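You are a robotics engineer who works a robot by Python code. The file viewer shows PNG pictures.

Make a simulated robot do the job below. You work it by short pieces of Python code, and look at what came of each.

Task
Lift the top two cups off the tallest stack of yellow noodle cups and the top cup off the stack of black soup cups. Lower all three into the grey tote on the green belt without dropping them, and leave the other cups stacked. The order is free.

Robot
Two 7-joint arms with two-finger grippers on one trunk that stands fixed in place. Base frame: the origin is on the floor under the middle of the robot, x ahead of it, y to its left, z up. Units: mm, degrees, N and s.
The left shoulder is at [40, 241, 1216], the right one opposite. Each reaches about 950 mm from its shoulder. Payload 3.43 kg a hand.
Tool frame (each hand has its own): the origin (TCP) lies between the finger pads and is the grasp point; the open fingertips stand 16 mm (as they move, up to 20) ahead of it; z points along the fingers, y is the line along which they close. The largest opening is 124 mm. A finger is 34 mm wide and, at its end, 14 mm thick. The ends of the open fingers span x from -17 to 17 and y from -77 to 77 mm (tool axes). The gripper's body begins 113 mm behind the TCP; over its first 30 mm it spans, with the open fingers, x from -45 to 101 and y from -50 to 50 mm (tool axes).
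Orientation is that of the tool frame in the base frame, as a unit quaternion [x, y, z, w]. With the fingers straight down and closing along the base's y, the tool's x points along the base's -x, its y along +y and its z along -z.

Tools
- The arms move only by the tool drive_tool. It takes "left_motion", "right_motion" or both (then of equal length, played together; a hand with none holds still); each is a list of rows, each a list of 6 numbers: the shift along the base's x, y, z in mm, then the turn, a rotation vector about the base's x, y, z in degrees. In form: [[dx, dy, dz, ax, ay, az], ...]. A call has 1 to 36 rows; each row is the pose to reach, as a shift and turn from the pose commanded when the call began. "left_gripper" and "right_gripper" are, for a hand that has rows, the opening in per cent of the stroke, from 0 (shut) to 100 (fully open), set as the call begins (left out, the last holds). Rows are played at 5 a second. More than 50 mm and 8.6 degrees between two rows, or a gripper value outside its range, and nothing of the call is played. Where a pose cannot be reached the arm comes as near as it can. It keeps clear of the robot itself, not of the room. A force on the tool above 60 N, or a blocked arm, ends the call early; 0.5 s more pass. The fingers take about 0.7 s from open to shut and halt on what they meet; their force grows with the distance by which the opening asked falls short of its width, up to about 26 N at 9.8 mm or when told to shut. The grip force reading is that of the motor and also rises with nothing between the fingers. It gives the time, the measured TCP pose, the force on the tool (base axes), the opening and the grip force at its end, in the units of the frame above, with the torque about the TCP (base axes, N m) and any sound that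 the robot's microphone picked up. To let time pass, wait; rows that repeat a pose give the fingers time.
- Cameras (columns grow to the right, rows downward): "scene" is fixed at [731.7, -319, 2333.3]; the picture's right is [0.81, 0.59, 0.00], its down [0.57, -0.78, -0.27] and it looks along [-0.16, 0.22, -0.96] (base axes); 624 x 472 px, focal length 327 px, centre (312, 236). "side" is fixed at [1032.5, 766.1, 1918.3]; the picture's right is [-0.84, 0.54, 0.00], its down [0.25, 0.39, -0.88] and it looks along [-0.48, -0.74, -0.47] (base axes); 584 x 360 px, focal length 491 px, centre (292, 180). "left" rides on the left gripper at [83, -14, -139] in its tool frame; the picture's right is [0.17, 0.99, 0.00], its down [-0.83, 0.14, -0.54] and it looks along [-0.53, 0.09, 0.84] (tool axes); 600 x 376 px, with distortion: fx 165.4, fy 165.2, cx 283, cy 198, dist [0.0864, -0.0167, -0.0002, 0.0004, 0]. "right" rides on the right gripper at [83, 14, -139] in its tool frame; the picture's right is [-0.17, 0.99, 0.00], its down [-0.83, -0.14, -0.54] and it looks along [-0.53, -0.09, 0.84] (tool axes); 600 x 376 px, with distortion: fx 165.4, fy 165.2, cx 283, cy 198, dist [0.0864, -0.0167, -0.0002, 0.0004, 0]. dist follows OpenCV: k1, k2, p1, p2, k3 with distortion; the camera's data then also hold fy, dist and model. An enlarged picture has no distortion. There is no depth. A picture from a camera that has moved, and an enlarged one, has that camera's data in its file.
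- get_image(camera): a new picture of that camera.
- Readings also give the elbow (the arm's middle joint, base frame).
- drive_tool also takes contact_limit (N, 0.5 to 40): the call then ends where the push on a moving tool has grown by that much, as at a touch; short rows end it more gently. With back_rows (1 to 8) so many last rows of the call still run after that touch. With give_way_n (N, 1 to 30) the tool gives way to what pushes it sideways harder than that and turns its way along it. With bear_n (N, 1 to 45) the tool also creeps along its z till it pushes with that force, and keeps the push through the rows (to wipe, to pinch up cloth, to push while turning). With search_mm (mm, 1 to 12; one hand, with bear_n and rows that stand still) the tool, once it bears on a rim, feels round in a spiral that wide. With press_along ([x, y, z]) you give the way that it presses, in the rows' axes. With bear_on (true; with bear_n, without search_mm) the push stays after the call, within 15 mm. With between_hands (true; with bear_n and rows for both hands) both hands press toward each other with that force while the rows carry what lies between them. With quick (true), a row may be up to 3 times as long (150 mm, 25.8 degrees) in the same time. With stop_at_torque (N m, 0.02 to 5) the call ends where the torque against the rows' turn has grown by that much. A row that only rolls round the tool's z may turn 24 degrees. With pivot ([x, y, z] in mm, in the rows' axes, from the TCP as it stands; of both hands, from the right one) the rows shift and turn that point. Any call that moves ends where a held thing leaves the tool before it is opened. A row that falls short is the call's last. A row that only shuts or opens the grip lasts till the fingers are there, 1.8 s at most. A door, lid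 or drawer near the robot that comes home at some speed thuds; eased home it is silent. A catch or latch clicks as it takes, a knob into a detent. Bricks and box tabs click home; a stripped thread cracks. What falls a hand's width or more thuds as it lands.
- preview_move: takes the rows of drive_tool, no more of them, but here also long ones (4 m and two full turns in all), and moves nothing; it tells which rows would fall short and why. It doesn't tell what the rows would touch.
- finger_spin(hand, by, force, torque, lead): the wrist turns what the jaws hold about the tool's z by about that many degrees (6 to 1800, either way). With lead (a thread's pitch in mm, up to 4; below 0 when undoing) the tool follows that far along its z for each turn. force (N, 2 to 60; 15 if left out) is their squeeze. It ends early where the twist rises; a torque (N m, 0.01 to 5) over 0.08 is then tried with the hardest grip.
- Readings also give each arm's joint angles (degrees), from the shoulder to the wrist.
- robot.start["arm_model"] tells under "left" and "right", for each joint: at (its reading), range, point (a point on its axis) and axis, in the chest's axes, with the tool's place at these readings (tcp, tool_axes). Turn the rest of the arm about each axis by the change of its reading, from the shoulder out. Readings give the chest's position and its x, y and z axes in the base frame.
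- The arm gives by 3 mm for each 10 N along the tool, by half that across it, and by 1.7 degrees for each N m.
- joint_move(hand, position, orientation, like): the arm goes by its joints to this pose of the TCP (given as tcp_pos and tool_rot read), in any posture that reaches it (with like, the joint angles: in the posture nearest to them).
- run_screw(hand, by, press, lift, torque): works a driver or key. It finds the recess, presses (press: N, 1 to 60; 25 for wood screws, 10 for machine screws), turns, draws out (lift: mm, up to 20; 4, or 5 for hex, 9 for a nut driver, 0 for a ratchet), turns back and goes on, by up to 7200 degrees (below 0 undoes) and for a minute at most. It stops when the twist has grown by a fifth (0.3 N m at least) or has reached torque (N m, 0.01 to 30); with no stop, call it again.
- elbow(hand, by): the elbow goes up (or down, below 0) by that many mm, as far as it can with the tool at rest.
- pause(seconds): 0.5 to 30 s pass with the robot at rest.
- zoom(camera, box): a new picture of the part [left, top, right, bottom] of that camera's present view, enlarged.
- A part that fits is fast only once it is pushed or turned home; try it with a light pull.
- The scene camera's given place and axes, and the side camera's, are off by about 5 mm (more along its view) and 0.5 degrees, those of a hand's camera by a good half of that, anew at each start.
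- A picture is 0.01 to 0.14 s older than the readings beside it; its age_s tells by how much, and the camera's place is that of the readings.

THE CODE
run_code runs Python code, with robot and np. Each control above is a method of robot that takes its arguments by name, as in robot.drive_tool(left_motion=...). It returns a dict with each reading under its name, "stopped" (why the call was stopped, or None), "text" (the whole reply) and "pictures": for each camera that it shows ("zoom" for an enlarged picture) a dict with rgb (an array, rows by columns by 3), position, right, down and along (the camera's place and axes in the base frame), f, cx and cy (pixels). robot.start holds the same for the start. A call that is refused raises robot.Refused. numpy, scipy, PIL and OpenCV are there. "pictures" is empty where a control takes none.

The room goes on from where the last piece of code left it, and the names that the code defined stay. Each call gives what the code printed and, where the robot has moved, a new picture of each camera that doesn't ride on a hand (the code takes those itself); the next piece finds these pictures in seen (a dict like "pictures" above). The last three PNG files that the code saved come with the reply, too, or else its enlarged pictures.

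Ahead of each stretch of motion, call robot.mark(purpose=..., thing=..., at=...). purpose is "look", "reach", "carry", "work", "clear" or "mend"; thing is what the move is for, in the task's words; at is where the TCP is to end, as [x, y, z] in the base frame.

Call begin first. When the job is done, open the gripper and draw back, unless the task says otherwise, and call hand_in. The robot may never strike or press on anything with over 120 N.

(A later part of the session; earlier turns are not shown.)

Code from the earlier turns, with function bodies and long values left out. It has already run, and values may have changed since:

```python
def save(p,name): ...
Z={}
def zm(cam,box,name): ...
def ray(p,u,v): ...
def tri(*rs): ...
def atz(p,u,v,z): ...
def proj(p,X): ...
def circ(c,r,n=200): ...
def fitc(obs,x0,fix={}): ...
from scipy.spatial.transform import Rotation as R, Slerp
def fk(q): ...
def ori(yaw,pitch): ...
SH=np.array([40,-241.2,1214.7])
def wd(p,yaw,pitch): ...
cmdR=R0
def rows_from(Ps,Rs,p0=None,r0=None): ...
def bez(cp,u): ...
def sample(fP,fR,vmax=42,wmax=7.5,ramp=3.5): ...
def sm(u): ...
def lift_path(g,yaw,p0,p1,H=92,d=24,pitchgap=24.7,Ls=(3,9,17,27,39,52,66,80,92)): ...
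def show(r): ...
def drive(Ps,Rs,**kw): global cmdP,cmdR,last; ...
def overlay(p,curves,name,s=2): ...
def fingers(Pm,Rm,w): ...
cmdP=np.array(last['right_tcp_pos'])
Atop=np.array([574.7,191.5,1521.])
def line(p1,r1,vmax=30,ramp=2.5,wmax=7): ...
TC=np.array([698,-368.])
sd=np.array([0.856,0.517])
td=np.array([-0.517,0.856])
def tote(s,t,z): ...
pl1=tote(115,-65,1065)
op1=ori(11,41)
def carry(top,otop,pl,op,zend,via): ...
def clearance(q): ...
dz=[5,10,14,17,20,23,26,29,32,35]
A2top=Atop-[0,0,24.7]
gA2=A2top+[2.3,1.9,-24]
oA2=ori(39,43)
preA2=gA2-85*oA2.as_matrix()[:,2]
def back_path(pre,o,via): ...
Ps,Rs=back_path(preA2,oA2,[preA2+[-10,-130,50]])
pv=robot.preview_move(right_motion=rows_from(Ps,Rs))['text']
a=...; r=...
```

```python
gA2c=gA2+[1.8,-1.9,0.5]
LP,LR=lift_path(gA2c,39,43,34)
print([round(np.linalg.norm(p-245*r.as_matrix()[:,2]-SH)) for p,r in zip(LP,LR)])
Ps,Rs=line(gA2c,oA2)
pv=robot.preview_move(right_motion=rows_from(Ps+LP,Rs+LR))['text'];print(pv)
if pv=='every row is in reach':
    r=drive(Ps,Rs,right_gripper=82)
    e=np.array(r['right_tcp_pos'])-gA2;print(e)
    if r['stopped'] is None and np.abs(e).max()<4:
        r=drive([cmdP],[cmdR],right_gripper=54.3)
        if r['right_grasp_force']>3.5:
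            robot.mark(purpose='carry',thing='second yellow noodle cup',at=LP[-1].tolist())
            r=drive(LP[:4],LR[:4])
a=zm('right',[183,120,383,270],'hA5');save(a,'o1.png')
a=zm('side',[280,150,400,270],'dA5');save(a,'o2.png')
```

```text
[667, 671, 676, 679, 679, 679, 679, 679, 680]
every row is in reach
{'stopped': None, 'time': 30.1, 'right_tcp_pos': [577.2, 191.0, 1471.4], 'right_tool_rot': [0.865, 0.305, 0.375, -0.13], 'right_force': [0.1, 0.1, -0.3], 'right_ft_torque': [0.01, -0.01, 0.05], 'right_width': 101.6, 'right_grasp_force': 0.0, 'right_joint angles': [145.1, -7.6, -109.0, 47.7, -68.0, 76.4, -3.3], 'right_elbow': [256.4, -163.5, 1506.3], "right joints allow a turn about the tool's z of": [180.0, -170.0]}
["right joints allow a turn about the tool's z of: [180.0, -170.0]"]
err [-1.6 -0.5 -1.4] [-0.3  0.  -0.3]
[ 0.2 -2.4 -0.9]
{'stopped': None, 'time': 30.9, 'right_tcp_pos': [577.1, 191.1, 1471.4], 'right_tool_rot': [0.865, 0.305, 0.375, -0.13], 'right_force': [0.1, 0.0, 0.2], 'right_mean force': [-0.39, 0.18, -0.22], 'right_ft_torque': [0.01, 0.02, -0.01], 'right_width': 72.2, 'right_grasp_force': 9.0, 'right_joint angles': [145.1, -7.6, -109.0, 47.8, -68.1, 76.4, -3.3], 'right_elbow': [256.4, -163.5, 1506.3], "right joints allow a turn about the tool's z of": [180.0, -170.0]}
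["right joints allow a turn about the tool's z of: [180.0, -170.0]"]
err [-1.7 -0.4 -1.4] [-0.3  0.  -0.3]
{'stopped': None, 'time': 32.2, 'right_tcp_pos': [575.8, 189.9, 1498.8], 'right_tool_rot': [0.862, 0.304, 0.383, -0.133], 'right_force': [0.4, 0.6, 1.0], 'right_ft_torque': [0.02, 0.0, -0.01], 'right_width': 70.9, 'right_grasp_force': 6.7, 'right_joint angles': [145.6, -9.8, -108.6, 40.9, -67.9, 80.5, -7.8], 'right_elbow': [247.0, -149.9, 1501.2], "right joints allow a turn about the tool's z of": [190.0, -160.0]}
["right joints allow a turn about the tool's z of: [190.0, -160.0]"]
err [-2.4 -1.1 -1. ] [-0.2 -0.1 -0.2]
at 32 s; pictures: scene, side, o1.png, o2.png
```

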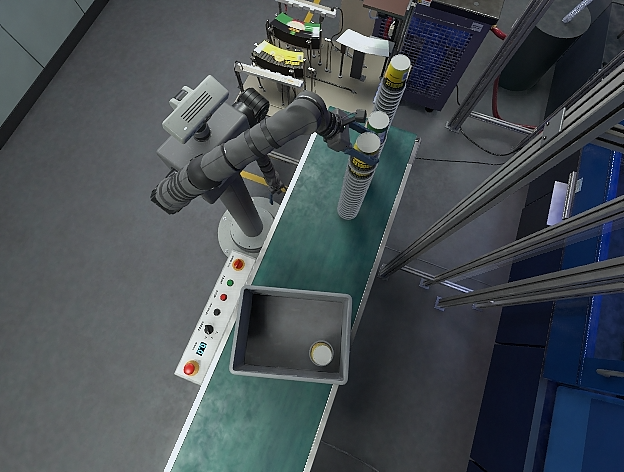

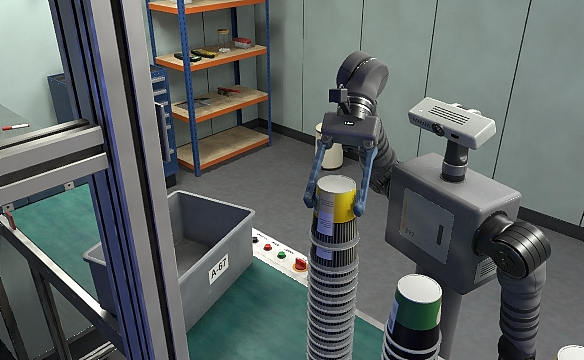

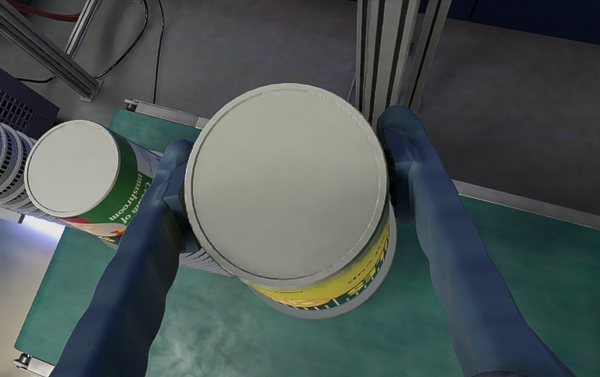

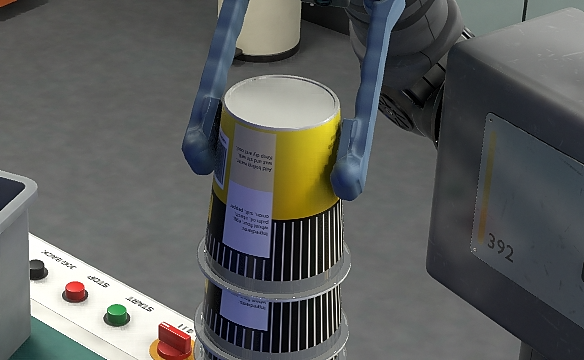

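```python
pl2=tote(115,62,1064);op2=ori(37,43)
top=LP[-1]+[-1,-1,14];otop=ori(39,32.5)
def carry(top,otop,pl,op,zend,via):
    sl=Slerp([0,1],R.concatenate([otop,op]))
    cp=[top]+via+[np.r_[pl[:2],1400],np.r_[pl[:2],zend]]
    return sample(lambda u:bez(cp,u),lambda u:sl(sm((u-0.05)/0.8)),vmax=44,ramp=3.5)
CP,CR=carry(top,otop,pl2,op2,1105,[top+[20,-180,20],np.r_[pl2[:2]+[-10,-20],1530]])
Ps=LP[4:]+[top]+CP;Rs=LR[4:]+[otop]+CR
for p,r in zip(Ps,Rs): print(p.round(),round(np.linalg.norm(p-245*r.as_matrix()[:,2]-SH)),round((p[:2]-TC)@sd),round((p[:2]-TC)@td))
ok=all(p[2]>1275 or (p[:2]-TC)@td<70 for p in Ps)
pv=robot.preview_move(right_motion=rows_from(Ps,Rs))['text'];print(len(Ps),pv,ok)
if pv=='every row is in reach' and ok:
    robot.mark(purpose='carry',thing='second yellow noodle cup, into the grey tote',at=pl2.tolist())
    r=drive(Ps,Rs);c=clearance(r['right_joint angles']);print(c)
    if r['stopped'] is None and min(c)>105:
        dz=[5,10,15,20,25,30,34,37,40,43,46,49,52]
        r=drive([cmdP-[0,0,d] for d in dz],[cmdR]*len(dz),contact_limit=2.0);print(clearance(r['right_joint angles']))
    a=zm('right',[133,90,433,320],'h8');save(a,'o1.png')
    a=zm('side',[70,80,370,330],'d6');save(a,'o2.png')
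    a=zm('scene',[215,270,365,395],'s6');save(a,'o3.png')
```

```text
[ 577.  190. 1512.] 679 185 540
[ 575.  189. 1525.] 679 183 540
[ 573.  187. 1538.] 679 180 540
[ 571.  185. 1552.] 679 177 539
[ 569.  184. 1564.] 680 175 539
[ 568.  183. 1578.] 683 173 539
[ 569.  177. 1578.] 681 171 533
[ 571.  159. 1580.] 676 164 517
[ 578.  130. 1581.] 669 154 489
[ 588.   90. 1580.] 663 143 449
[ 601.   51. 1577.] 659 134 408
[ 616.   12. 1571.] 657 126 368
[ 632.  -26. 1563.] 658 120 327
[ 648.  -62. 1552.] 660 115 287
[ 665.  -98. 1538.] 664 112 248
[ 682. -131. 1520.] 667 109 211
[ 699. -162. 1498.] 670 107 175
[ 715. -190. 1472.] 672 107 144
[ 729. -213. 1440.] 670 107 117
[ 741. -230. 1404.] 665 108 96
[ 750. -242. 1365.] 656 110 81
[ 756. -249. 1324.] 646 111 72
[ 760. -253. 1283.] 634 112 66
[ 762. -255. 1242.] 623 113 64
[ 764. -256. 1200.] 613 114 62
[ 764. -256. 1159.] 604 115 62
[ 764. -256. 1129.] 599 115 62
[ 764. -255. 1111.] 597 115 62
[ 764. -255. 1105.] 597 115 62
29 every row is in reach True
{'stopped': None, 'time': 38.3, 'right_tcp_pos': [763.6, -255.4, 1106.6], 'right_tool_rot': [0.869, 0.293, 0.378, -0.126], 'right_force': [1.3, -0.2, 0.2], 'right_ft_torque': [0.0, -0.02, 0.02], 'right_width': 70.9, 'right_grasp_force': 6.0, 'right_joint angles': [110.1, 44.7, -115.1, 74.1, -71.4, 44.5, -30.4], 'right_elbow': [308.2, -478.8, 1299.4], "right joints allow a turn about the tool's z of": [220.0, -140.0]}
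["right joints allow a turn about the tool's z of: [220.0, -140.0]"]
err [-0.8  0.1  1.6] [-0.1 -0.1  0.2]
[126, 95]
at 38 s; pictures: scene, side, o1.png, o2.png, o3.png
```

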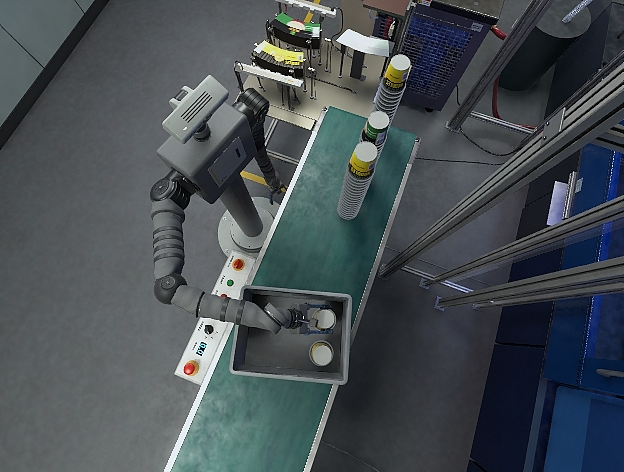

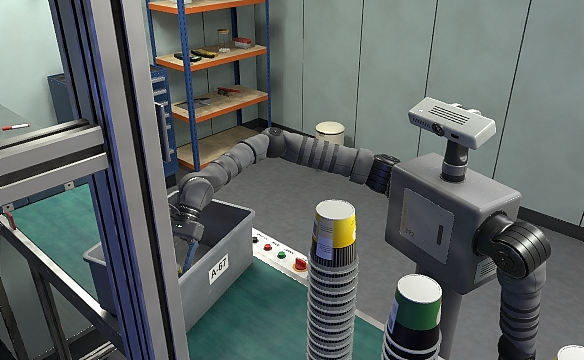

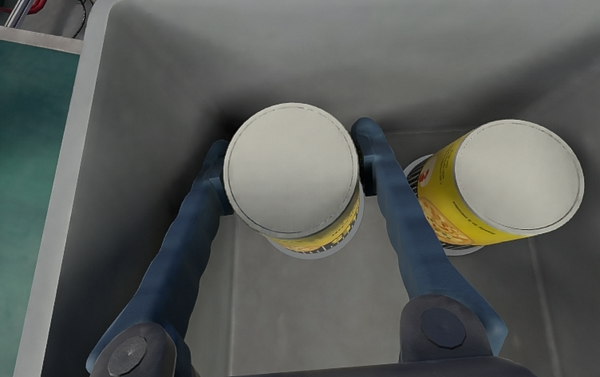

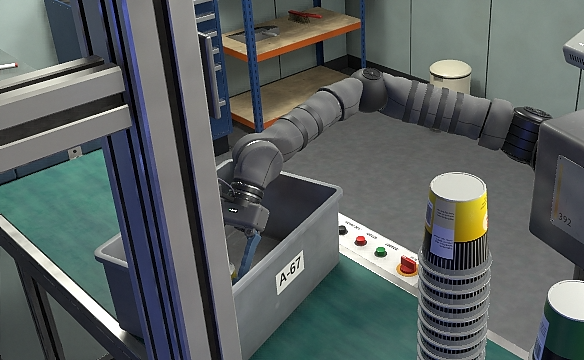

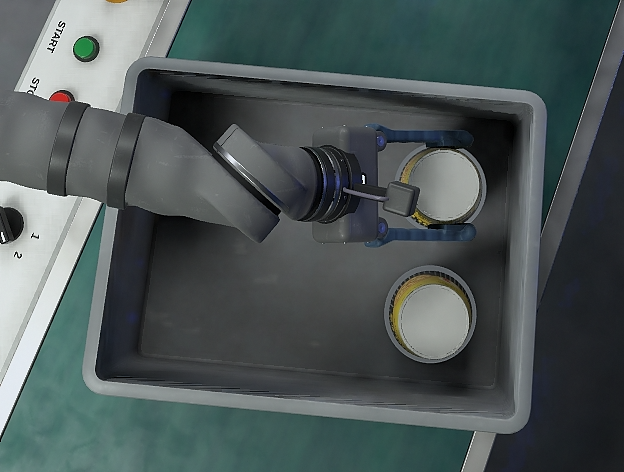

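```python
dz=[5,10,15,20,25,30,34,37,40,43,46,49,52]
r=drive([cmdP-[0,0,d] for d in dz],[cmdR]*len(dz),contact_limit=2.0);print(clearance(r['right_joint angles']))
a=zm('right',[133,90,433,320],'h8');save(a,'o1.png')
ptsB=np.array([(85,282),(112,221),(180,189),(240,210),(263,264),(236,337),(166,368),(108,345)])/2
ptsA=np.array([(439,260),(480,156),(598,115),(700,158),(738,246),(690,347),(580,388),(480,352)])/2
print(fitc([(Z['h9'],ptsA)],[575,191,1497,35],{2:1497}))
print(fitc([(Z['h9'],ptsB)],[520,351,1397,35],{2:1397}),fitc([(Z['h9'],ptsB)],[520,351,1397,35],{3:36}))
a=zm('side',[370,262,470,360],'dB2');overlay(a,[circ([519.7,351,1388.2],35.5),circ([519.7,351,1293.6],48),circ([519.7,351,1270],48)],'o2.png')
```

```text
{'stopped': "stopped in row 11 (right hand): the force on the tool changed by as much as was asked; the commanded pose now lies on the row's line, as far along as the tool got", 'time': 41.1, 'right_tcp_pos': [763.1, -254.4, 1065.9], 'right_tool_rot': [0.869, 0.293, 0.378, -0.125], 'right_force': [0.7, 0.2, 0.4], 'right_ft_torque': [-0.04, -0.03, 0.0], 'right_width': 70.9, 'right_grasp_force': 6.3, 'right_joint angles': [107.1, 44.7, -116.7, 75.0, -70.2, 39.4, -29.8], 'right_elbow': [313.3, -479.4, 1284.7], "right joints allow a turn about the tool's z of": [220.0, -140.0]}
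["right joints allow a turn about the tool's z of: [220.0, -140.0]", "stopped in row 11 (right hand): the force on the tool changed by as much as was asked; the commanded pose now lies on the row's line, as far along as the tool got"]
err [-1.3  1.1 12.9] [-0.2 -0.1  0.2]
[95, 92]
(array([ 574. ,  193.2, 1497. ,   35.1]), array([-0.4,  1.1, -0.5, -0.6,  0.4,  0.4, -0.2, -0.3]))
(array([ 526.9,  362.9, 1397. ,   36.1]), array([-0.5,  1.2,  0.5, -1. , -0.9,  1.5,  0.5, -1.3])) (array([ 526.9,  362.3, 1397.7,   36. ]), array([-0.6,  1.2,  0.4, -1. , -0.9,  1.4,  0.5, -1.3]))
at 41 s; pictures: scene, side, o1.png, o2.png
```

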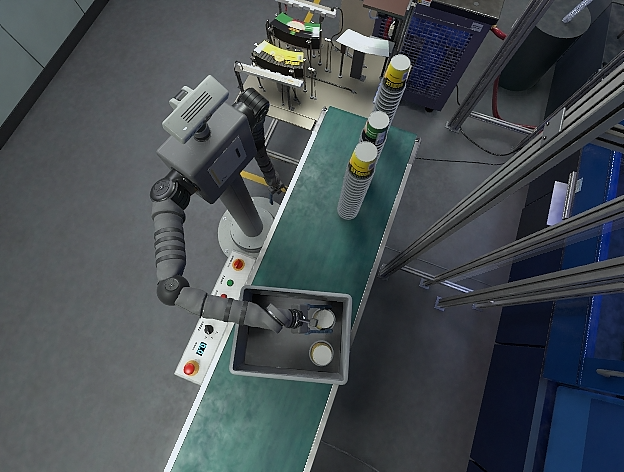

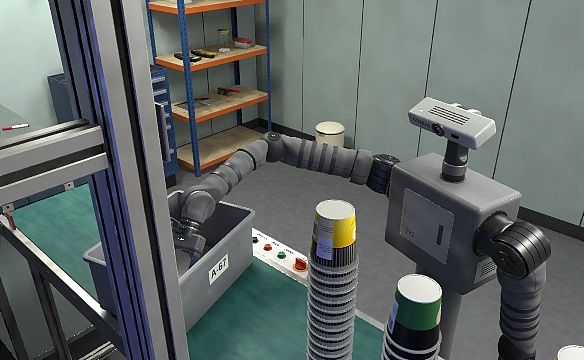

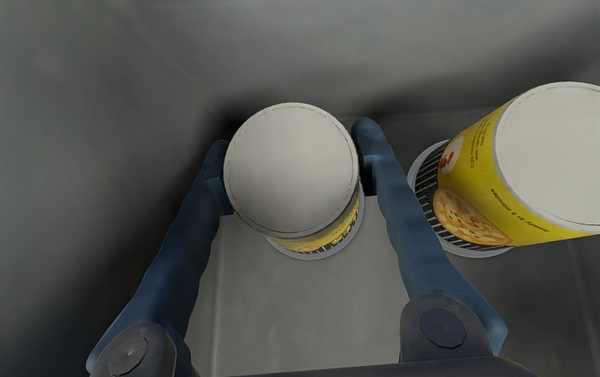

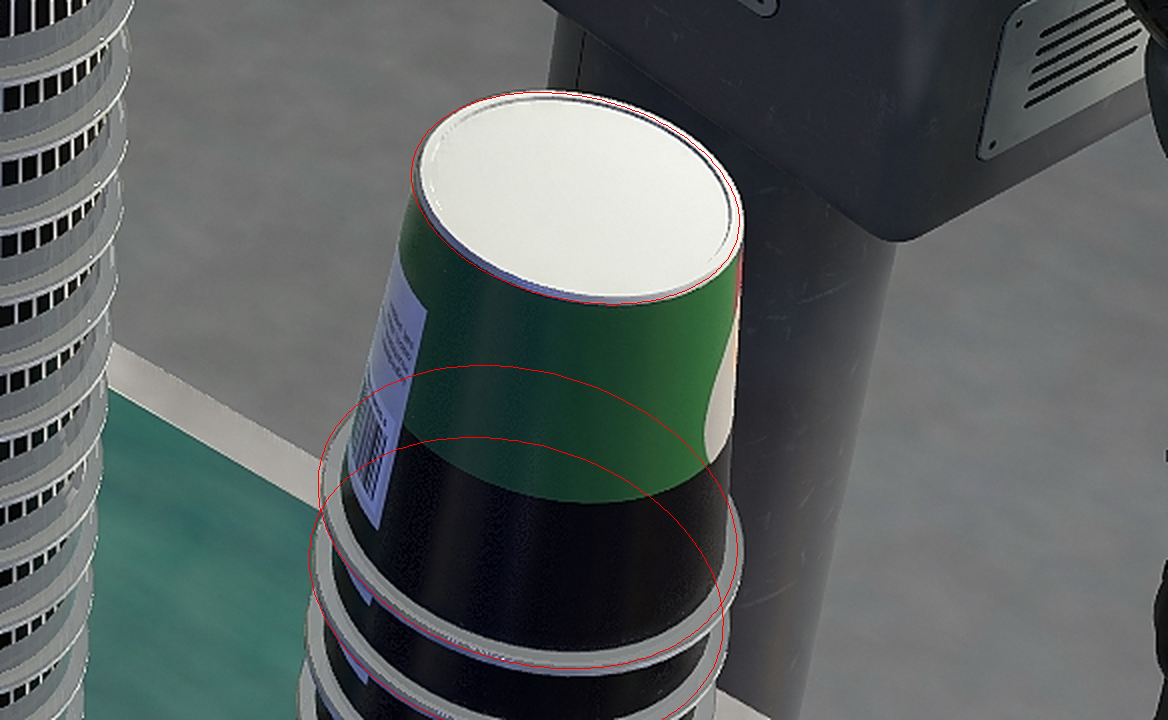

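```python
Btop=np.array([529.5,359,1397.])
gB=Btop+[2.2,2.0,-22];oB=ori(42,40.5);preB=gB-85*oB.as_matrix()[:,2]
HP=np.array([[x,y,z] for x in(-20,20) for y in(-72,72) for z in (20,-20,-60,-100)]+[[x,y,z] for x in(-48,48) for y in(-55,0,55) for z in(-113,-150,-200,-250)])
def clrA(Ps,Rs,cup=None):
    m=[]
    for p,r in zip(Ps,Rs):
        X=p+r.apply(HP)
        if cup is not None: X=np.r_[X,p+r.apply(cup)]
        dr=np.maximum(np.hypot(X[:,0]-574.7,X[:,1]-191.5)-48,0);dz=np.maximum(X[:,2]-1473,0)
        m.append(round(np.hypot(dr,dz).min()))
    return m
Ps,Rs=back_path(preB,oB,[np.array([470,0,1560.]),np.array([400,215,1540.])])
cl=clrA(Ps,Rs)
for p,r,c in zip(Ps,Rs,cl): w=p-245*r.as_matrix()[:,2];print(p.round(),w.round(),round(np.linalg.norm(w-SH)),round((p[:2]-TC)@td),c)
LP,LR=lift_path(gB,42,40.5,31,H=86,d=22,Ls=(3,9,17,27,38,50,62,74,86))
print([round(np.linalg.norm(p-245*r.as_matrix()[:,2]-SH)) for p,r in zip(LP,LR)],clrA(LP,LR))
pv=robot.preview_move(right_motion=rows_from(Ps,Rs))['text'];print(len(Ps),pv)
print(robot.preview_move(right_motion=rows_from(Ps[::2]+[preB,gB]+LP,Rs[::2]+[oB,oB]+LR))['text'])
if pv=='every row is in reach' and min(cl)>30:
    robot.mark(purpose='clear',thing='second yellow noodle cup in the grey tote',at=cmdP.tolist())
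    r=drive([cmdP],[cmdR],right_gripper=71)
    robot.mark(purpose='reach',thing='top cup of the stack of black soup cups',at=gB.tolist())
    r=drive(Ps,Rs)
    Pm=np.array(last['right_tcp_pos']);Rm=R.from_quat(last['right_tool_rot'])
    cs=[circ(Btop,36),circ(Btop-[0,0,95],48)]+fingers(Pm,Rm,r['right_width'])
    a=zm('right',[193,110,373,250],'h10');overlay(a,cs,'o1.png')
    a=zm('side',[330,200,490,360],'d10');overlay(a,cs,'o2.png')
```

```text
[ 763. -255. 1072.] [ 620. -362. 1239.] 593 64 360
[ 762. -255. 1091.] [ 619. -363. 1258.] 593 63 360
[ 760. -256. 1122.] [ 617. -364. 1289.] 594 64 360
[ 756. -257. 1166.] [ 613. -365. 1333.] 598 65 359
[ 750. -257. 1209.] [ 607. -364. 1376.] 602 69 356
[ 741. -253. 1252.] [ 598. -361. 1419.] 606 76 349
[ 729. -245. 1293.] [ 586. -353. 1460.] 609 89 338
[ 713. -233. 1332.] [ 570. -342. 1499.] 610 107 322
[ 694. -216. 1368.] [ 552. -326. 1534.] 609 132 300
[ 673. -195. 1399.] [ 530. -305. 1565.] 606 161 273
[ 650. -169. 1426.] [ 508. -280. 1591.] 602 195 243
[ 626. -140. 1448.] [ 484. -253. 1613.] 597 232 211
[ 602. -109. 1467.] [ 460. -223. 1632.] 592 272 178
[ 578.  -75. 1482.] [ 437. -191. 1646.] 589 313 147
[ 555.  -40. 1495.] [ 414. -157. 1658.] 586 355 118
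[ 533.   -3. 1503.] [ 393. -121. 1666.] 585 397 96
[ 513.   35. 1509.] [ 372.  -84. 1671.] 586 441 82
[ 494.   74. 1512.] [ 354.  -46. 1673.] 589 484 79
[ 478.  115. 1511.] [ 338.   -7. 1672.] 594 527 79
[ 465.  157. 1507.] [ 326.   34. 1667.] 602 570 49
[ 457.  199. 1498.] [ 318.   75. 1658.] 611 610 28
[ 456.  240. 1484.] [ 317.  116. 1643.] 622 646 13
[ 462.  278. 1463.] [ 324.  153. 1622.] 634 675 19
[ 473.  302. 1446.] [ 334.  177. 1605.] 643 690 30
[ 481.  314. 1434.] [ 342.  189. 1593.] 648 696 34
[ 484.  318. 1430.] [ 345.  193. 1589.] 650 698 36
[676, 679, 683, 683, 681, 678, 675, 672, 670] [35, 35, 35, 35, 36, 36, 36, 35, 35]
26 every row is in reach
right hand would fall short: row 15, 16, 17, 18, 19, 20, 21, 22, 23, 24 (row 15: the arm would meet the robot's body; short by 83.0 mm and 0.0 degrees; no clear posture reaches the last pose from here; it does with the tool turned by [11.0, -4.0, 9.0] degrees about the base axes)
at 41 s; pictures: scene, side
```

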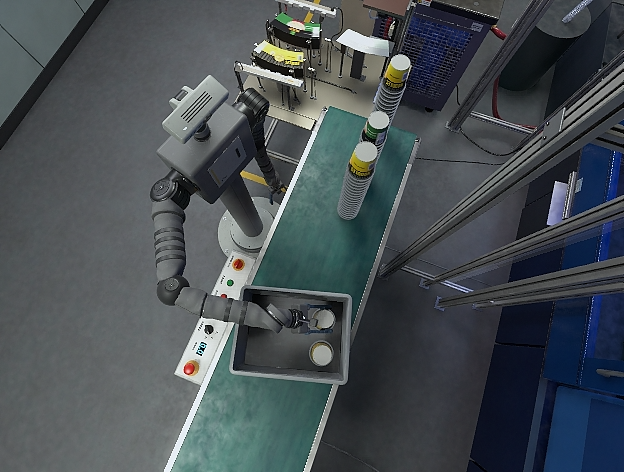

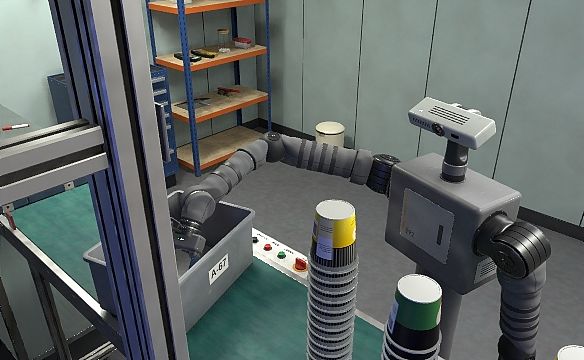

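```python
import re
def test(yaw,pitch,d=22,p1=None,verbose=False):
    o=ori(yaw,pitch);h=np.array([np.cos(np.radians(yaw)),np.sin(np.radians(yaw)),0])
    g=Btop+2*h-[0,0,d];pre=g-85*o.as_matrix()[:,2]
    Ps,Rs=back_path(pre,o,[np.array([470,0,1560.]),np.array([400,215,1540.])])
    Ps=Ps[1::2]+[pre,(pre+g)/2,g];Rs=Rs[1::2]+[o,o,o];n=len(Ps)
    LP,LR=lift_path(g,yaw,pitch,pitch-9 if p1 is None else p1,H=86,d=d,Ls=(17,38,62,86))
    t=robot.preview_move(right_motion=rows_from(Ps+LP,Rs+LR))['text']
    w=g-245*o.as_matrix()[:,2]
    print(yaw,pitch,d,'w',w.round(),round(np.linalg.norm(w-SH)),'clrA',clrA([g],[o]),'grasp row',n,t.replace('right hand would fall short: ','')[:260])
for yaw in (42,50,58):
    for pitch in (20,27,34,40):
        test(yaw,pitch)
```

```text
42 20 22 w [ 360.  206. 1459.] 602 clrA [35] grasp row 16 every row is in reach
42 27 22 w [ 369.  214. 1486.] 624 clrA [35] grasp row 16 every row is in reach
42 34 22 w [ 380.  224. 1512.] 649 clrA [35] grasp row 16 row 16, 17, 18, 19 (row 16: the arm would meet the robot's body; short by 11.0 mm and 0.0 degrees; another posture of the arm reaches the last pose)
42 40 22 w [ 392.  235. 1532.] 672 clrA [35] grasp row 16 row 15, 16, 17, 18, 19, 20 (row 15: the arm would meet the robot's body; short by 32.0 mm and 0.0 degrees; no clear posture reaches the last pose from here; it does with the tool turned by [11.0, -4.0, 9.0] degrees about the base axes)
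50 20 22 w [ 383.  184. 1459.] 598 clrA [22] grasp row 16 every row is in reach
50 27 22 w [ 390.  193. 1486.] 621 clrA [22] grasp row 16 every row is in reach
50 34 22 w [ 400.  205. 1512.] 646 clrA [23] grasp row 16 every row is in reach
50 40 22 w [ 410.  217. 1532.] 669 clrA [23] grasp row 16 row 16, 17, 18, 19, 20 (row 16: the arm would meet the robot's body; short by 31.0 mm and 0.0 degrees; no clear posture reaches the last pose from here; it does with the tool turned by [12.0, -3.0, 9.0] degrees about the base axes)
58 20 22 w [ 409.  165. 1459.] 601 clrA [10] grasp row 16 every row is in reach
58 27 22 w [ 415.  176. 1486.] 623 clrA [11] grasp row 16 every row is in reach
58 34 22 w [ 423.  188. 1512.] 648 clrA [13] grasp row 16 every row is in reach
58 40 22 w [ 431.  202. 1532.] 671 clrA [15] grasp row 16 row 16, 17, 18, 19 (row 16: the arm would meet the robot's body; short by 11.0 mm and 0.0 degrees; another posture of the arm reaches the last pose)
at 41 s; pictures: scene, side
```

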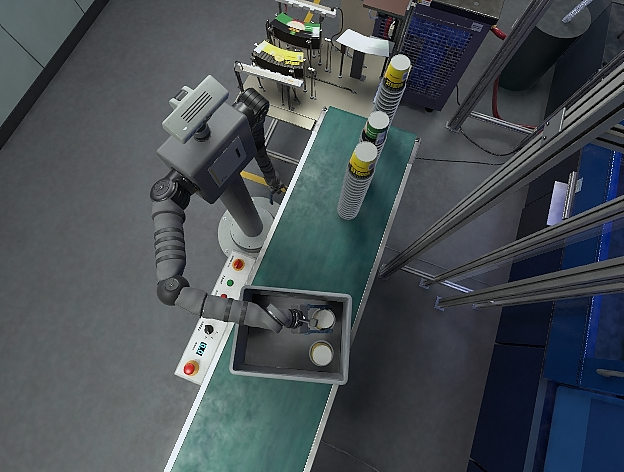

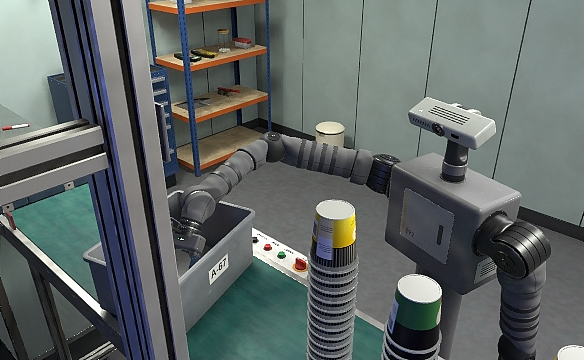

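```python
HP=np.array([[x,y,z] for x in(-18,18) for y in(-64,64) for z in (20,-20,-60,-100)]+[[x,y,z] for x in(-45,45) for y in(-55,0,55) for z in(-113,-150,-200,-250)])
for yaw in (50,53):
    for pitch in (34,35,36,37,38):
        test(yaw,pitch,d=19)
```

```text
50 34 19 w [ 400.  205. 1515.] 647 clrA [31] grasp row 16 every row is in reach
50 35 19 w [ 402.  207. 1519.] 651 clrA [31] grasp row 16 row 17 (row 17: the arm would meet the robot's body; short by 8.0 mm and 0.0 degrees; another posture of the arm reaches the last pose)
50 36 19 w [ 403.  209. 1522.] 655 clrA [31] grasp row 16 row 17, 18 (row 17: the arm would meet the robot's body; short by 16.0 mm and 0.0 degrees; another posture of the arm reaches the last pose)
50 37 19 w [ 405.  211. 1525.] 659 clrA [31] grasp row 16 row 16, 17, 18 (row 16: the arm would meet the robot's body; short by 10.0 mm and 0.0 degrees; another posture of the arm reaches the last pose)
50 38 19 w [ 407.  213. 1529.] 663 clrA [31] grasp row 16 row 16, 17, 18, 19 (row 16: the arm would meet the robot's body; short by 22.0 mm and 0.0 degrees; another posture of the arm reaches the last pose)
53 34 19 w [ 408.  198. 1515.] 647 clrA [27] grasp row 16 every row is in reach
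53 35 19 w [ 410.  200. 1519.] 651 clrA [27] grasp row 16 every row is in reach
53 36 19 w [ 411.  202. 1522.] 655 clrA [27] grasp row 16 row 17 (row 17: the arm would meet the robot's body; short by 8.0 mm and 0.0 degrees; another posture of the arm reaches the last pose)
53 37 19 w [ 413.  204. 1525.] 659 clrA [27] grasp row 16 row 17, 18 (row 17: the arm would meet the robot's body; short by 16.0 mm and 0.0 degrees; another posture of the arm reaches the last pose)
53 38 19 w [ 415.  206. 1529.] 663 clrA [27] grasp row 16 row 16, 17, 18 (row 16: the arm would meet the robot's body; short by 11.0 mm and 0.0 degrees; another posture of the arm reaches the last pose)
at 41 s; pictures: scene, side
```

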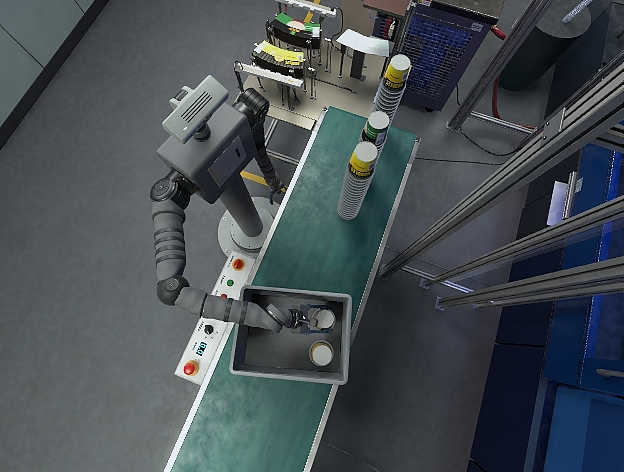

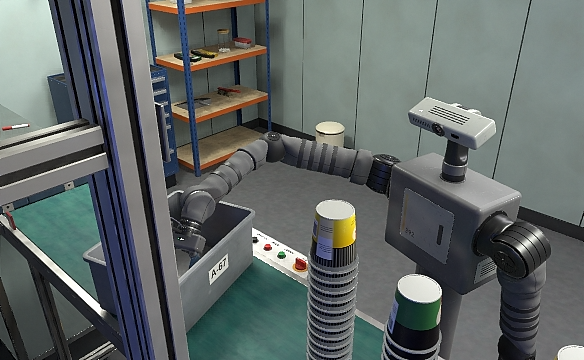

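```python
def clrA(Ps,Rs,cup=None):
    m=[]
    for p,r in zip(Ps,Rs):
        X=p+r.apply(HP)
        if cup is not None: X=np.r_[X,p+r.apply(cup)]
        rad=np.interp(X[:,2],[1375,1473],[49,36])
        dr=np.maximum(np.hypot(X[:,0]-574.7,X[:,1]-191.5)-rad,0);dz=np.maximum(X[:,2]-1473,0)
        m.append(round(np.hypot(dr,dz).min()))
    return m
hB=np.array([np.cos(np.radians(53)),np.sin(np.radians(53)),0])
gB=Btop+2*hB-[0,0,19];oB=ori(53,33.5);preB=gB-52*hB+[0,0,60];opre=ori(53,32)
Ps,Rs=back_path(preB,opre,[np.array([480,40,1580.]),np.array([440,300,1590.])])
cl=clrA(Ps,Rs)
for p,r,c in zip(Ps,Rs,cl): w=p-245*r.as_matrix()[:,2];print(p.round(),w.round(),round(np.linalg.norm(w-SH)),round((p[:2]-TC)@td),c)
LP,LR=lift_path(gB,53,33.5,25,H=86,d=19,Ls=(3,9,17,27,38,50,62,74,86))
pv=robot.preview_move(right_motion=rows_from(Ps,Rs))['text'];print(len(Ps),pv)
pv2=robot.preview_move(right_motion=rows_from(Ps[::2]+[preB,(preB+gB)/2,gB]+LP,Rs[::2]+[opre,oB,oB]+LR))['text'];print(pv2)
if pv==pv2=='every row is in reach' and min(cl)>30:
    robot.mark(purpose='clear',thing='second yellow noodle cup in the grey tote',at=cmdP.tolist())
    r=drive([cmdP],[cmdR],right_gripper=71)
    robot.mark(purpose='reach',thing='top cup of the stack of black soup cups',at=gB.tolist())
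    r=drive(Ps,Rs)
    Pm=np.array(last['right_tcp_pos']);Rm=R.from_quat(last['right_tool_rot'])
    cs=[circ(Btop,36),circ(Btop-[0,0,95],48)]+fingers(Pm,Rm,r['right_width'])
    a=zm('right',[193,110,373,250],'h10');overlay(a,cs,'o1.png')
    a=zm('side',[300,160,500,360],'d10');overlay(a,cs,'o2.png')
```

```text
[ 763. -255. 1072.] [ 620. -362. 1239.] 593 64 367
[ 762. -255. 1090.] [ 619. -363. 1257.] 593 63 367
[ 760. -256. 1120.] [ 617. -364. 1288.] 594 64 367
[ 756. -257. 1163.] [ 613. -365. 1330.] 597 65 366
[ 751. -256. 1205.] [ 608. -364. 1372.] 602 69 363
[ 743. -252. 1246.] [ 600. -360. 1413.] 606 76 357
[ 732. -245. 1286.] [ 589. -353. 1453.] 609 88 346
[ 719. -232. 1325.] [ 576. -342. 1491.] 611 105 329
[ 703. -215. 1360.] [ 561. -328. 1525.] 612 128 308
[ 685. -194. 1392.] [ 543. -310. 1555.] 611 156 285
[ 666. -169. 1420.] [ 525. -288. 1581.] 609 187 259
[ 646. -140. 1445.] [ 506. -264. 1603.] 607 222 231
[ 626. -110. 1466.] [ 487. -237. 1622.] 605 258 201
[ 606.  -77. 1484.] [ 468. -208. 1638.] 603 297 168
[ 587.  -43. 1500.] [ 449. -178. 1651.] 602 336 137
[ 568.   -7. 1513.] [ 432. -147. 1661.] 602 376 111
[ 550.   30. 1523.] [ 415. -114. 1669.] 603 417 92
[ 533.   68. 1531.] [ 399.  -80. 1674.] 605 459 84
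[ 517.  107. 1536.] [ 385.  -44. 1677.] 609 500 82
[ 503.  147. 1538.] [ 373.   -8. 1676.] 615 542 61
[ 491.  188. 1536.] [ 362.   29. 1671.] 621 583 39
[ 483.  228. 1528.] [ 355.   67. 1661.] 628 622 29
[ 479.  268. 1512.] [ 353.  103. 1644.] 633 657 27
[ 483.  300. 1486.] [ 358.  134. 1615.] 634 683 39
[ 491.  314. 1460.] [ 366.  148. 1590.] 631 691 41
[ 497.  318. 1444.] [ 372.  152. 1573.] 628 691 37
[ 499.  319. 1438.] [ 374.  153. 1568.] 626 691 35
27 every row is in reach
every row is in reach
at 41 s; pictures: scene, side
```

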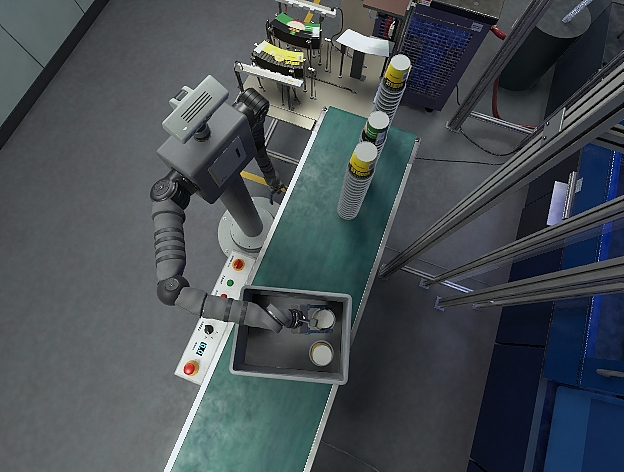

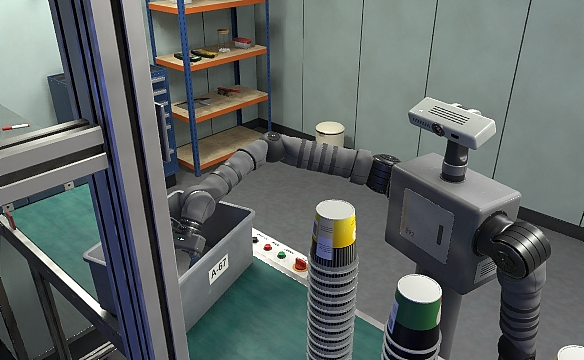

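```python
Ps,Rs=back_path(preB,opre,[np.array([455,40,1590.]),np.array([420,295,1620.])])
cl=clrA(Ps,Rs);print(cl)
pv=robot.preview_move(right_motion=rows_from(Ps,Rs))['text'];print(len(Ps),pv)
pv2=robot.preview_move(right_motion=rows_from(Ps[::2]+[preB,(preB+gB)/2,gB]+LP,Rs[::2]+[opre,oB,oB]+LR))['text'];print(pv2)
if pv==pv2=='every row is in reach' and min(cl)>30:
    robot.mark(purpose='clear',thing='second yellow noodle cup in the grey tote',at=cmdP.tolist())
    r=drive([cmdP],[cmdR],right_gripper=71)
    robot.mark(purpose='reach',thing='top cup of the stack of black soup cups',at=gB.tolist())
    r=drive(Ps,Rs)
    Pm=np.array(last['right_tcp_pos']);Rm=R.from_quat(last['right_tool_rot'])
    cs=[circ(Btop,36),circ(Btop-[0,0,95],48)]+fingers(Pm,Rm,r['right_width'])
    a=zm('right',[183,120,383,270],'h10');overlay(a,cs,'o1.png')
    a=zm('side',[300,160,500,360],'d10');overlay(a,cs,'o2.png')
```

```text
[367, 367, 367, 366, 363, 355, 344, 327, 304, 281, 256, 228, 198, 167, 139, 118, 105, 100, 98, 71, 54, 43, 40, 44, 42, 37, 35]
27 every row is in reach
every row is in reach
{'stopped': None, 'time': 41.8, 'right_tcp_pos': [763.1, -254.5, 1065.8], 'right_tool_rot': [0.869, 0.293, 0.378, -0.125], 'right_force': [0.5, 0.2, -0.4], 'right_mean force': [-0.05, -0.14, 0.39], 'right_ft_torque': [-0.01, 0.01, -0.01], 'right_width': 88.0, 'right_grasp_force': 0.0, 'right_joint angles': [107.1, 44.8, -116.7, 75.0, -70.3, 39.4, -29.8], 'right_elbow': [310.6, -477.6, 1288.2], "right joints allow a turn about the tool's z of": [220.0, -140.0]}
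["right joints allow a turn about the tool's z of: [220.0, -140.0]"]
err [ 0.  -0.1 -0.1] [0. 0. 0.]
{'stopped': None, 'time': 47.8, 'right_tcp_pos': [500.4, 319.5, 1436.3], 'right_tool_rot': [0.783, 0.387, 0.435, -0.218], 'right_force': [0.1, -0.3, -0.4], 'right_ft_torque': [-0.01, 0.01, 0.0], 'right_width': 88.0, 'right_grasp_force': 0.1, 'right_joint angles': [144.9, -9.6, -103.3, 64.3, -67.6, 48.8, 14.4], 'right_elbow': [250.1, -149.4, 1504.7], "right joints allow a turn about the tool's z of": [180.0, -180.0]}
["right joints allow a turn about the tool's z of: [180.0, -180.0]"]
err [ 1.   0.4 -1.7] [ 0.4  0.1 -0.2]
at 48 s; pictures: scene, side, o1.png, o2.png
```

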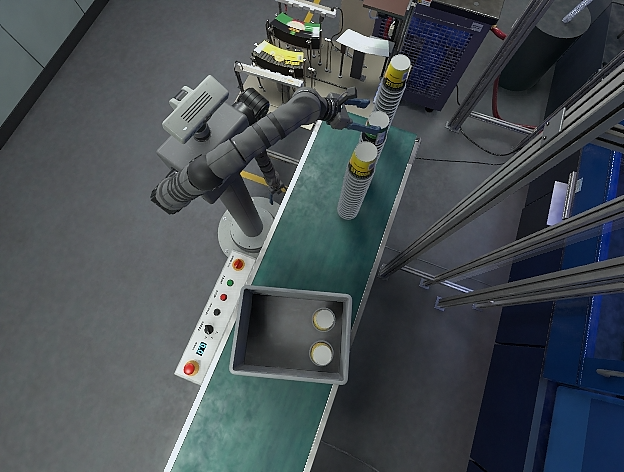

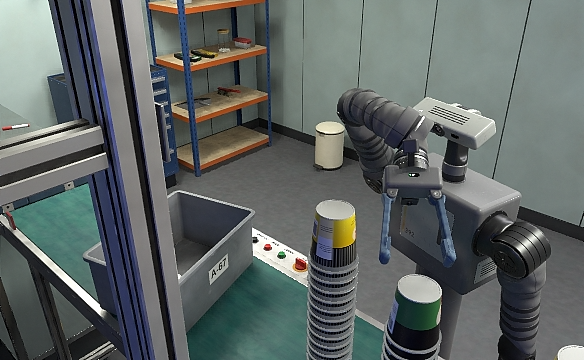

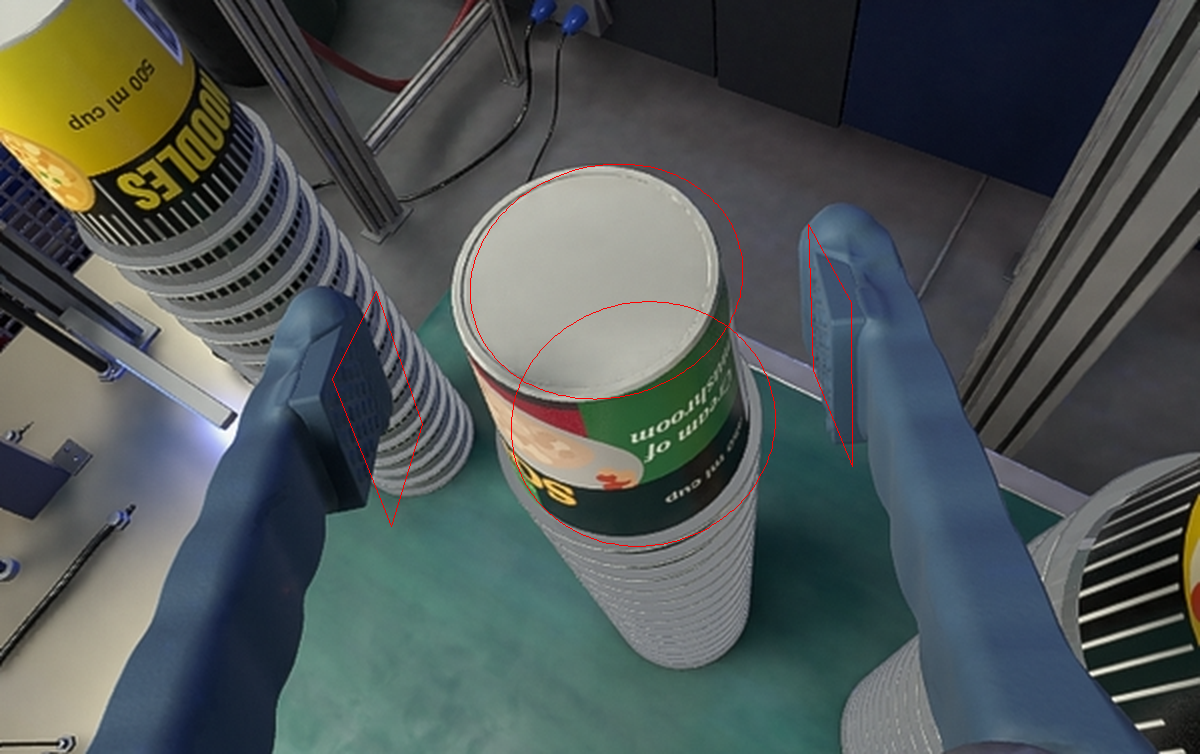

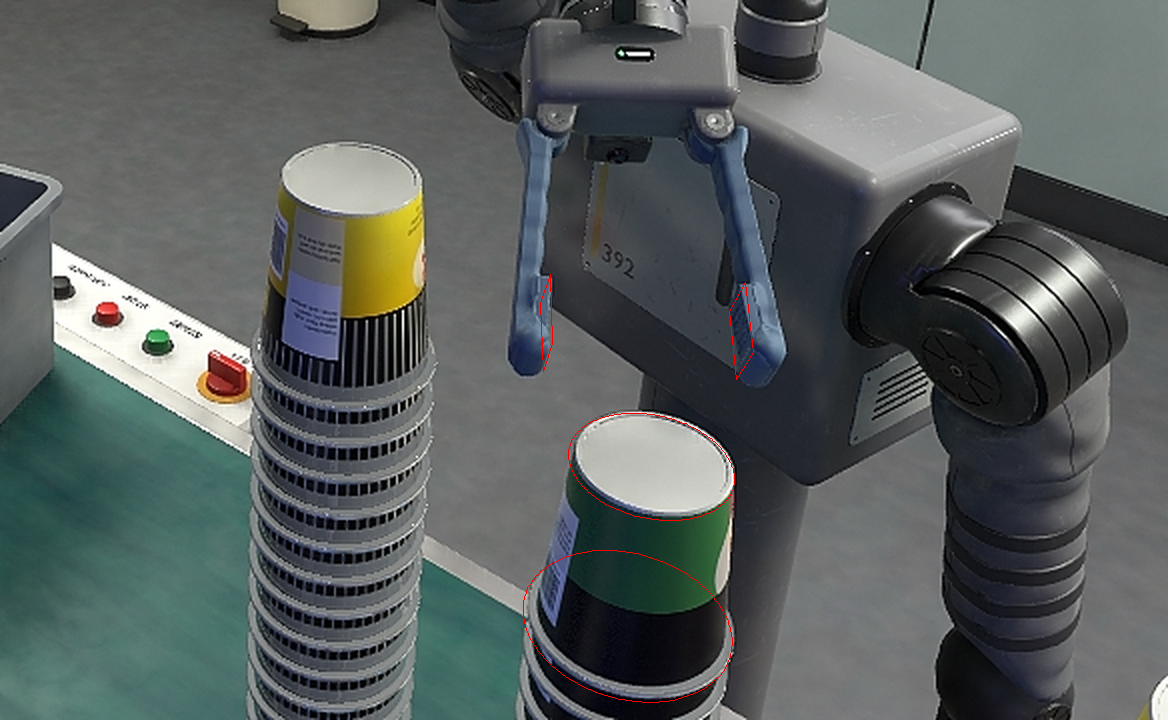

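```python
gBc=gB+[-1.5,0.3,0]
LP,LR=lift_path(gBc,53,33.5,25,H=86,d=19,Ls=(3,9,17,27,38,50,62,74,86))
Ps,Rs=line(gBc,oB)
pv=robot.preview_move(right_motion=rows_from(Ps+LP,Rs+LR))['text'];print(pv,clrA(Ps,Rs))
if pv=='every row is in reach':
    r=drive(Ps,Rs,right_gripper=80)
    e=np.array(r['right_tcp_pos'])-gB;print(e)
    if r['stopped'] is None and np.abs(e).max()<4:
        r=drive([cmdP],[cmdR],right_gripper=55.5)
        if r['right_grasp_force']>3.5:
            robot.mark(purpose='carry',thing='top black soup cup',at=LP[-1].tolist())
            r=drive(LP[:4],LR[:4])
a=zm('right',[183,120,383,270],'hB5');save(a,'o1.png')
a=zm('side',[350,230,490,360],'dB5');save(a,'o2.png')
```

```text
every row is in reach [34, 33, 34, 32, 32, 32]
{'stopped': None, 'time': 50.0, 'right_tcp_pos': [528.8, 360.6, 1378.7], 'right_tool_rot': [0.79, 0.391, 0.422, -0.211], 'right_force': [0.8, 0.3, 0.3], 'right_ft_torque': [0.01, 0.0, 0.0], 'right_width': 98.8, 'right_grasp_force': 0.0, 'right_joint angles': [132.1, -16.0, -94.7, 56.9, -86.4, 54.6, 15.7], 'right_elbow': [298.3, -107.3, 1442.0], "right joints allow a turn about the tool's z of": [150.0, -180.0]}
["right joints allow a turn about the tool's z of: [150.0, -180.0]"]
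err [-0.4 -0.3  0.7] [-0.   0.3 -0.2]
[-1.90363005  0.00272898  0.7       ]
{'stopped': None, 'time': 51.0, 'right_tcp_pos': [528.8, 360.6, 1378.6], 'right_tool_rot': [0.79, 0.391, 0.422, -0.211], 'right_force': [0.1, 0.5, -0.6], 'right_mean force': [-0.05, -0.03, -0.05], 'right_ft_torque': [-0.01, -0.03, 0.02], 'right_width': 72.4, 'right_grasp_force': 7.3, 'right_joint angles': [132.0, -16.0, -94.7, 56.9, -86.4, 54.6, 15.8], 'right_elbow': [298.3, -107.3, 1442.0], "right joints allow a turn about the tool's z of": [150.0, -180.0]}
["right joints allow a turn about the tool's z of: [150.0, -180.0]"]
err [-0.4 -0.3  0.6] [-0.   0.3 -0.2]
{'stopped': None, 'time': 52.3, 'right_tcp_pos': [528.3, 361.3, 1404.7], 'right_tool_rot': [0.787, 0.39, 0.429, -0.212], 'right_force': [-0.2, -0.3, 0.2], 'right_ft_torque': [-0.01, -0.04, 0.03], 'right_width': 71.5, 'right_grasp_force': 5.3, 'right_joint angles': [133.4, -16.7, -93.2, 53.3, -85.2, 56.7, 12.2], 'right_elbow': [290.4, -103.6, 1447.2], "right joints allow a turn about the tool's z of": [30.0, -180.0]}
["right joints allow a turn about the tool's z of: [30.0, -180.0]"]
err [-0.3  1.1 -0.3] [-0.2  0.1 -0.3]
at 52 s; pictures: scene, side, o1.png, o2.png
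```

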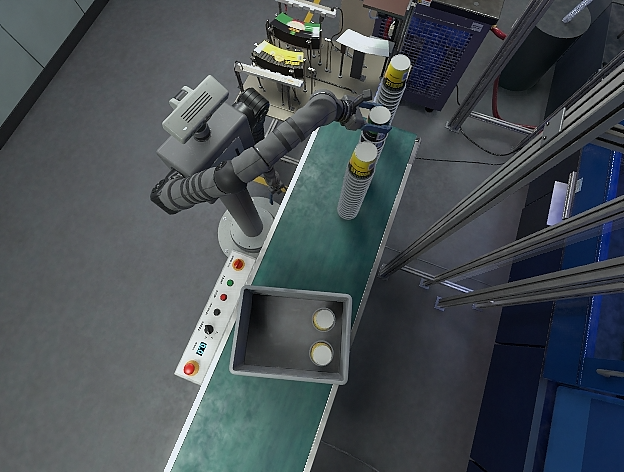

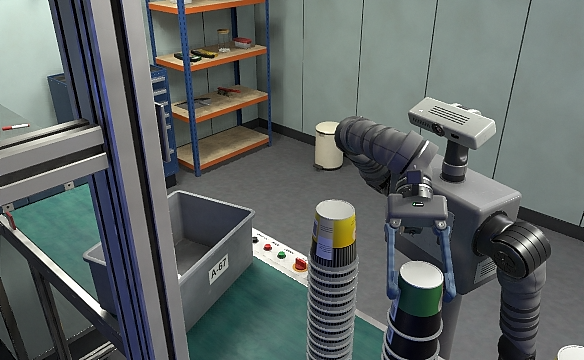

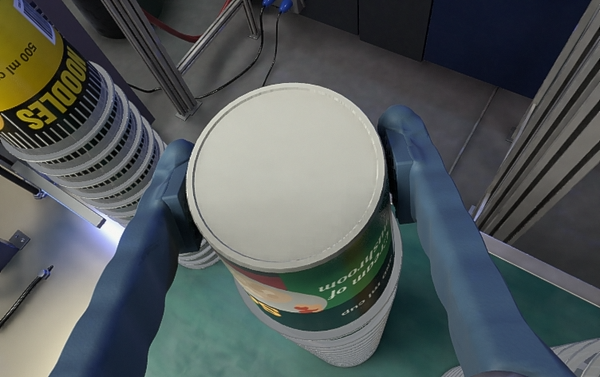

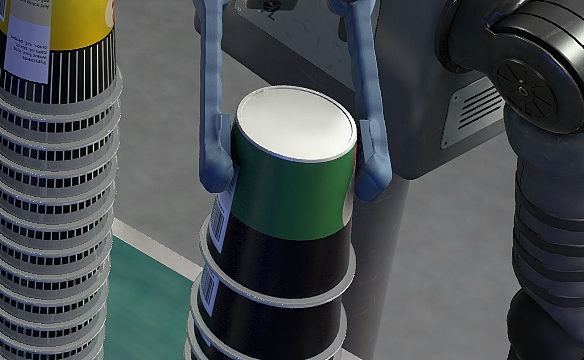

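```python
pl3=tote(0,-66,1065);op3=ori(-17,34.5)
cupB=oB.inv().apply(circ([0,0,-78],49,24))
top=LP[-1];otop=LR[-1]
cp=[top,top+[-10,-10,200],np.array([430,230,1620.]),np.array([560,-250,1600.]),np.r_[pl3[:2]+[0,-10],1480],np.r_[pl3[:2],1380],np.r_[pl3[:2],1120]]
def fR(u): return ori(53+(-17-53)*sm((u-0.12)/0.72),25+(34.5-25)*sm((u-0.25)/0.55)-3*np.sin(np.pi*min(1,u/0.3)))
CP,CR=sample(lambda u:bez(cp,u),fR,vmax=45,ramp=3.5)
Ps=LP[4:]+CP[1:];Rs=LR[4:]+CR[1:]
cl=clrA(Ps,Rs,cupB)
for p,r,c in zip(Ps,Rs,cl): w=p-245*r.as_matrix()[:,2];print(p.round(),w.round(),round(np.linalg.norm(w-SH)),round((p[:2]-TC)@sd),round((p[:2]-TC)@td),c)
print('wrist s,t',(w[:2]-TC)@sd,(w[:2]-TC)@td)
pv=robot.preview_move(right_motion=rows_from(Ps,Rs))['text'];print(len(Ps),pv)
if pv=='every row is in reach' and min(cl)>=30:
    robot.mark(purpose='carry',thing='top black soup cup, into the grey tote',at=pl3.tolist())
    r=drive(Ps,Rs);c=clearance(r['right_joint angles']);print(c)
    a=zm('right',[133,90,433,320],'h8');save(a,'o1.png')
    a=zm('side',[140,110,330,280],'d6');save(a,'o2.png')
    a=zm('scene',[215,270,365,395],'s6');save(a,'o3.png')
```

```text
[ 528.  359. 1416.] [ 401.  191. 1543.] 652 230 710 36
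[ 526.  357. 1428.] [ 398.  187. 1549.] 651 228 709 37
[ 525.  355. 1440.] [ 395.  183. 1555.] 649 226 709 38
[ 523.  353. 1451.] [ 391.  178. 1561.] 647 223 707 39
[ 522.  351. 1463.] [ 388.  174. 1567.] 646 221 707 42
[ 520.  349. 1489.] [ 385.  170. 1589.] 655 218 706 50
[ 516.  342. 1520.] [ 381.  162. 1617.] 664 211 702 68
[ 509.  320. 1558.] [ 372.  139. 1650.] 667 194 687 68
[ 503.  284. 1582.] [ 364.  104. 1674.] 660 170 659 47
[ 502.  241. 1594.] [ 356.   68. 1689.] 648 147 622 42
[ 504.  196. 1599.] [ 350.   34. 1698.] 636 126 583 48
[ 509.  152. 1600.] [3.470e+02 1.000e+00 1.703e+03] 625 107 542 55
[ 517.  108. 1598.] [ 345.  -32. 1703.] 613 91 501 54
[ 525.   64. 1594.] [ 345.  -63. 1701.] 601 76 459 65
[ 536.   21. 1588.] [ 348.  -92. 1697.] 591 62 417 94
[ 547.  -22. 1580.] [ 352. -120. 1692.] 583 50 374 130
[ 560.  -64. 1571.] [ 359. -147. 1685.] 577 39 332 170
[ 573. -105. 1561.] [ 369. -173. 1678.] 572 29 289 207
[ 588. -146. 1549.] [ 380. -197. 1669.] 569 20 247 243
[ 603. -186. 1535.] [ 394. -221. 1658.] 568 13 205 280
[ 619. -225. 1519.] [ 410. -243. 1645.] 568 7 163 319
[ 636. -262. 1501.] [ 428. -264. 1630.] 569 2 123 356
[ 653. -298. 1480.] [ 447. -284. 1612.] 570 -2 83 386
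[ 670. -331. 1456.] [ 467. -303. 1590.] 572 -4 46 411
[ 687. -360. 1427.] [ 488. -319. 1563.] 573 -6 12 429
[ 702. -385. 1392.] [ 506. -334. 1531.] 571 -5 -17 437
[ 714. -403. 1353.] [ 521. -346. 1492.] 565 -4 -39 443
[ 723. -415. 1311.] [ 530. -356. 1450.] 555 -3 -53 446
[ 728. -421. 1267.] [ 535. -362. 1406.] 544 -2 -61 446
[ 731. -424. 1222.] [ 538. -365. 1361.] 533 -1 -65 448
[ 732. -424. 1178.] [ 539. -365. 1316.] 524 0 -66 449
[ 732. -425. 1146.] [ 539. -365. 1284.] 519 0 -66 449
[ 732. -424. 1126.] [ 539. -365. 1265.] 517 0 -66 449
[ 732. -424. 1120.] [ 539. -365. 1259.] 516 0 -66 449
wrist s,t -134.76356320652872 84.35731819964019
34 every row is in reach
{'stopped': None, 'time': 59.6, 'right_tcp_pos': [733.7, -424.3, 1117.7], 'right_tool_rot': [0.874, -0.133, 0.462, 0.069], 'right_force': [0.2, 0.2, 0.1], 'right_ft_torque': [0.0, 0.01, 0.0], 'right_width': 71.5, 'right_grasp_force': 5.2, 'right_joint angles': [121.3, 53.7, -127.9, 95.5, -144.7, 59.2, 62.3], 'right_elbow': [251.4, -520.8, 1321.0], "right joints allow a turn about the tool's z of": [140.0, -240.0]}
["right joints allow a turn about the tool's z of: [140.0, -240.0]"]
err [ 1.6  0.2 -2.3] [ 0.1 -0.2 -0.2]
[108, 112]
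at 60 s; pictures: scene, side, o1.png, o2.png, o3.png
```

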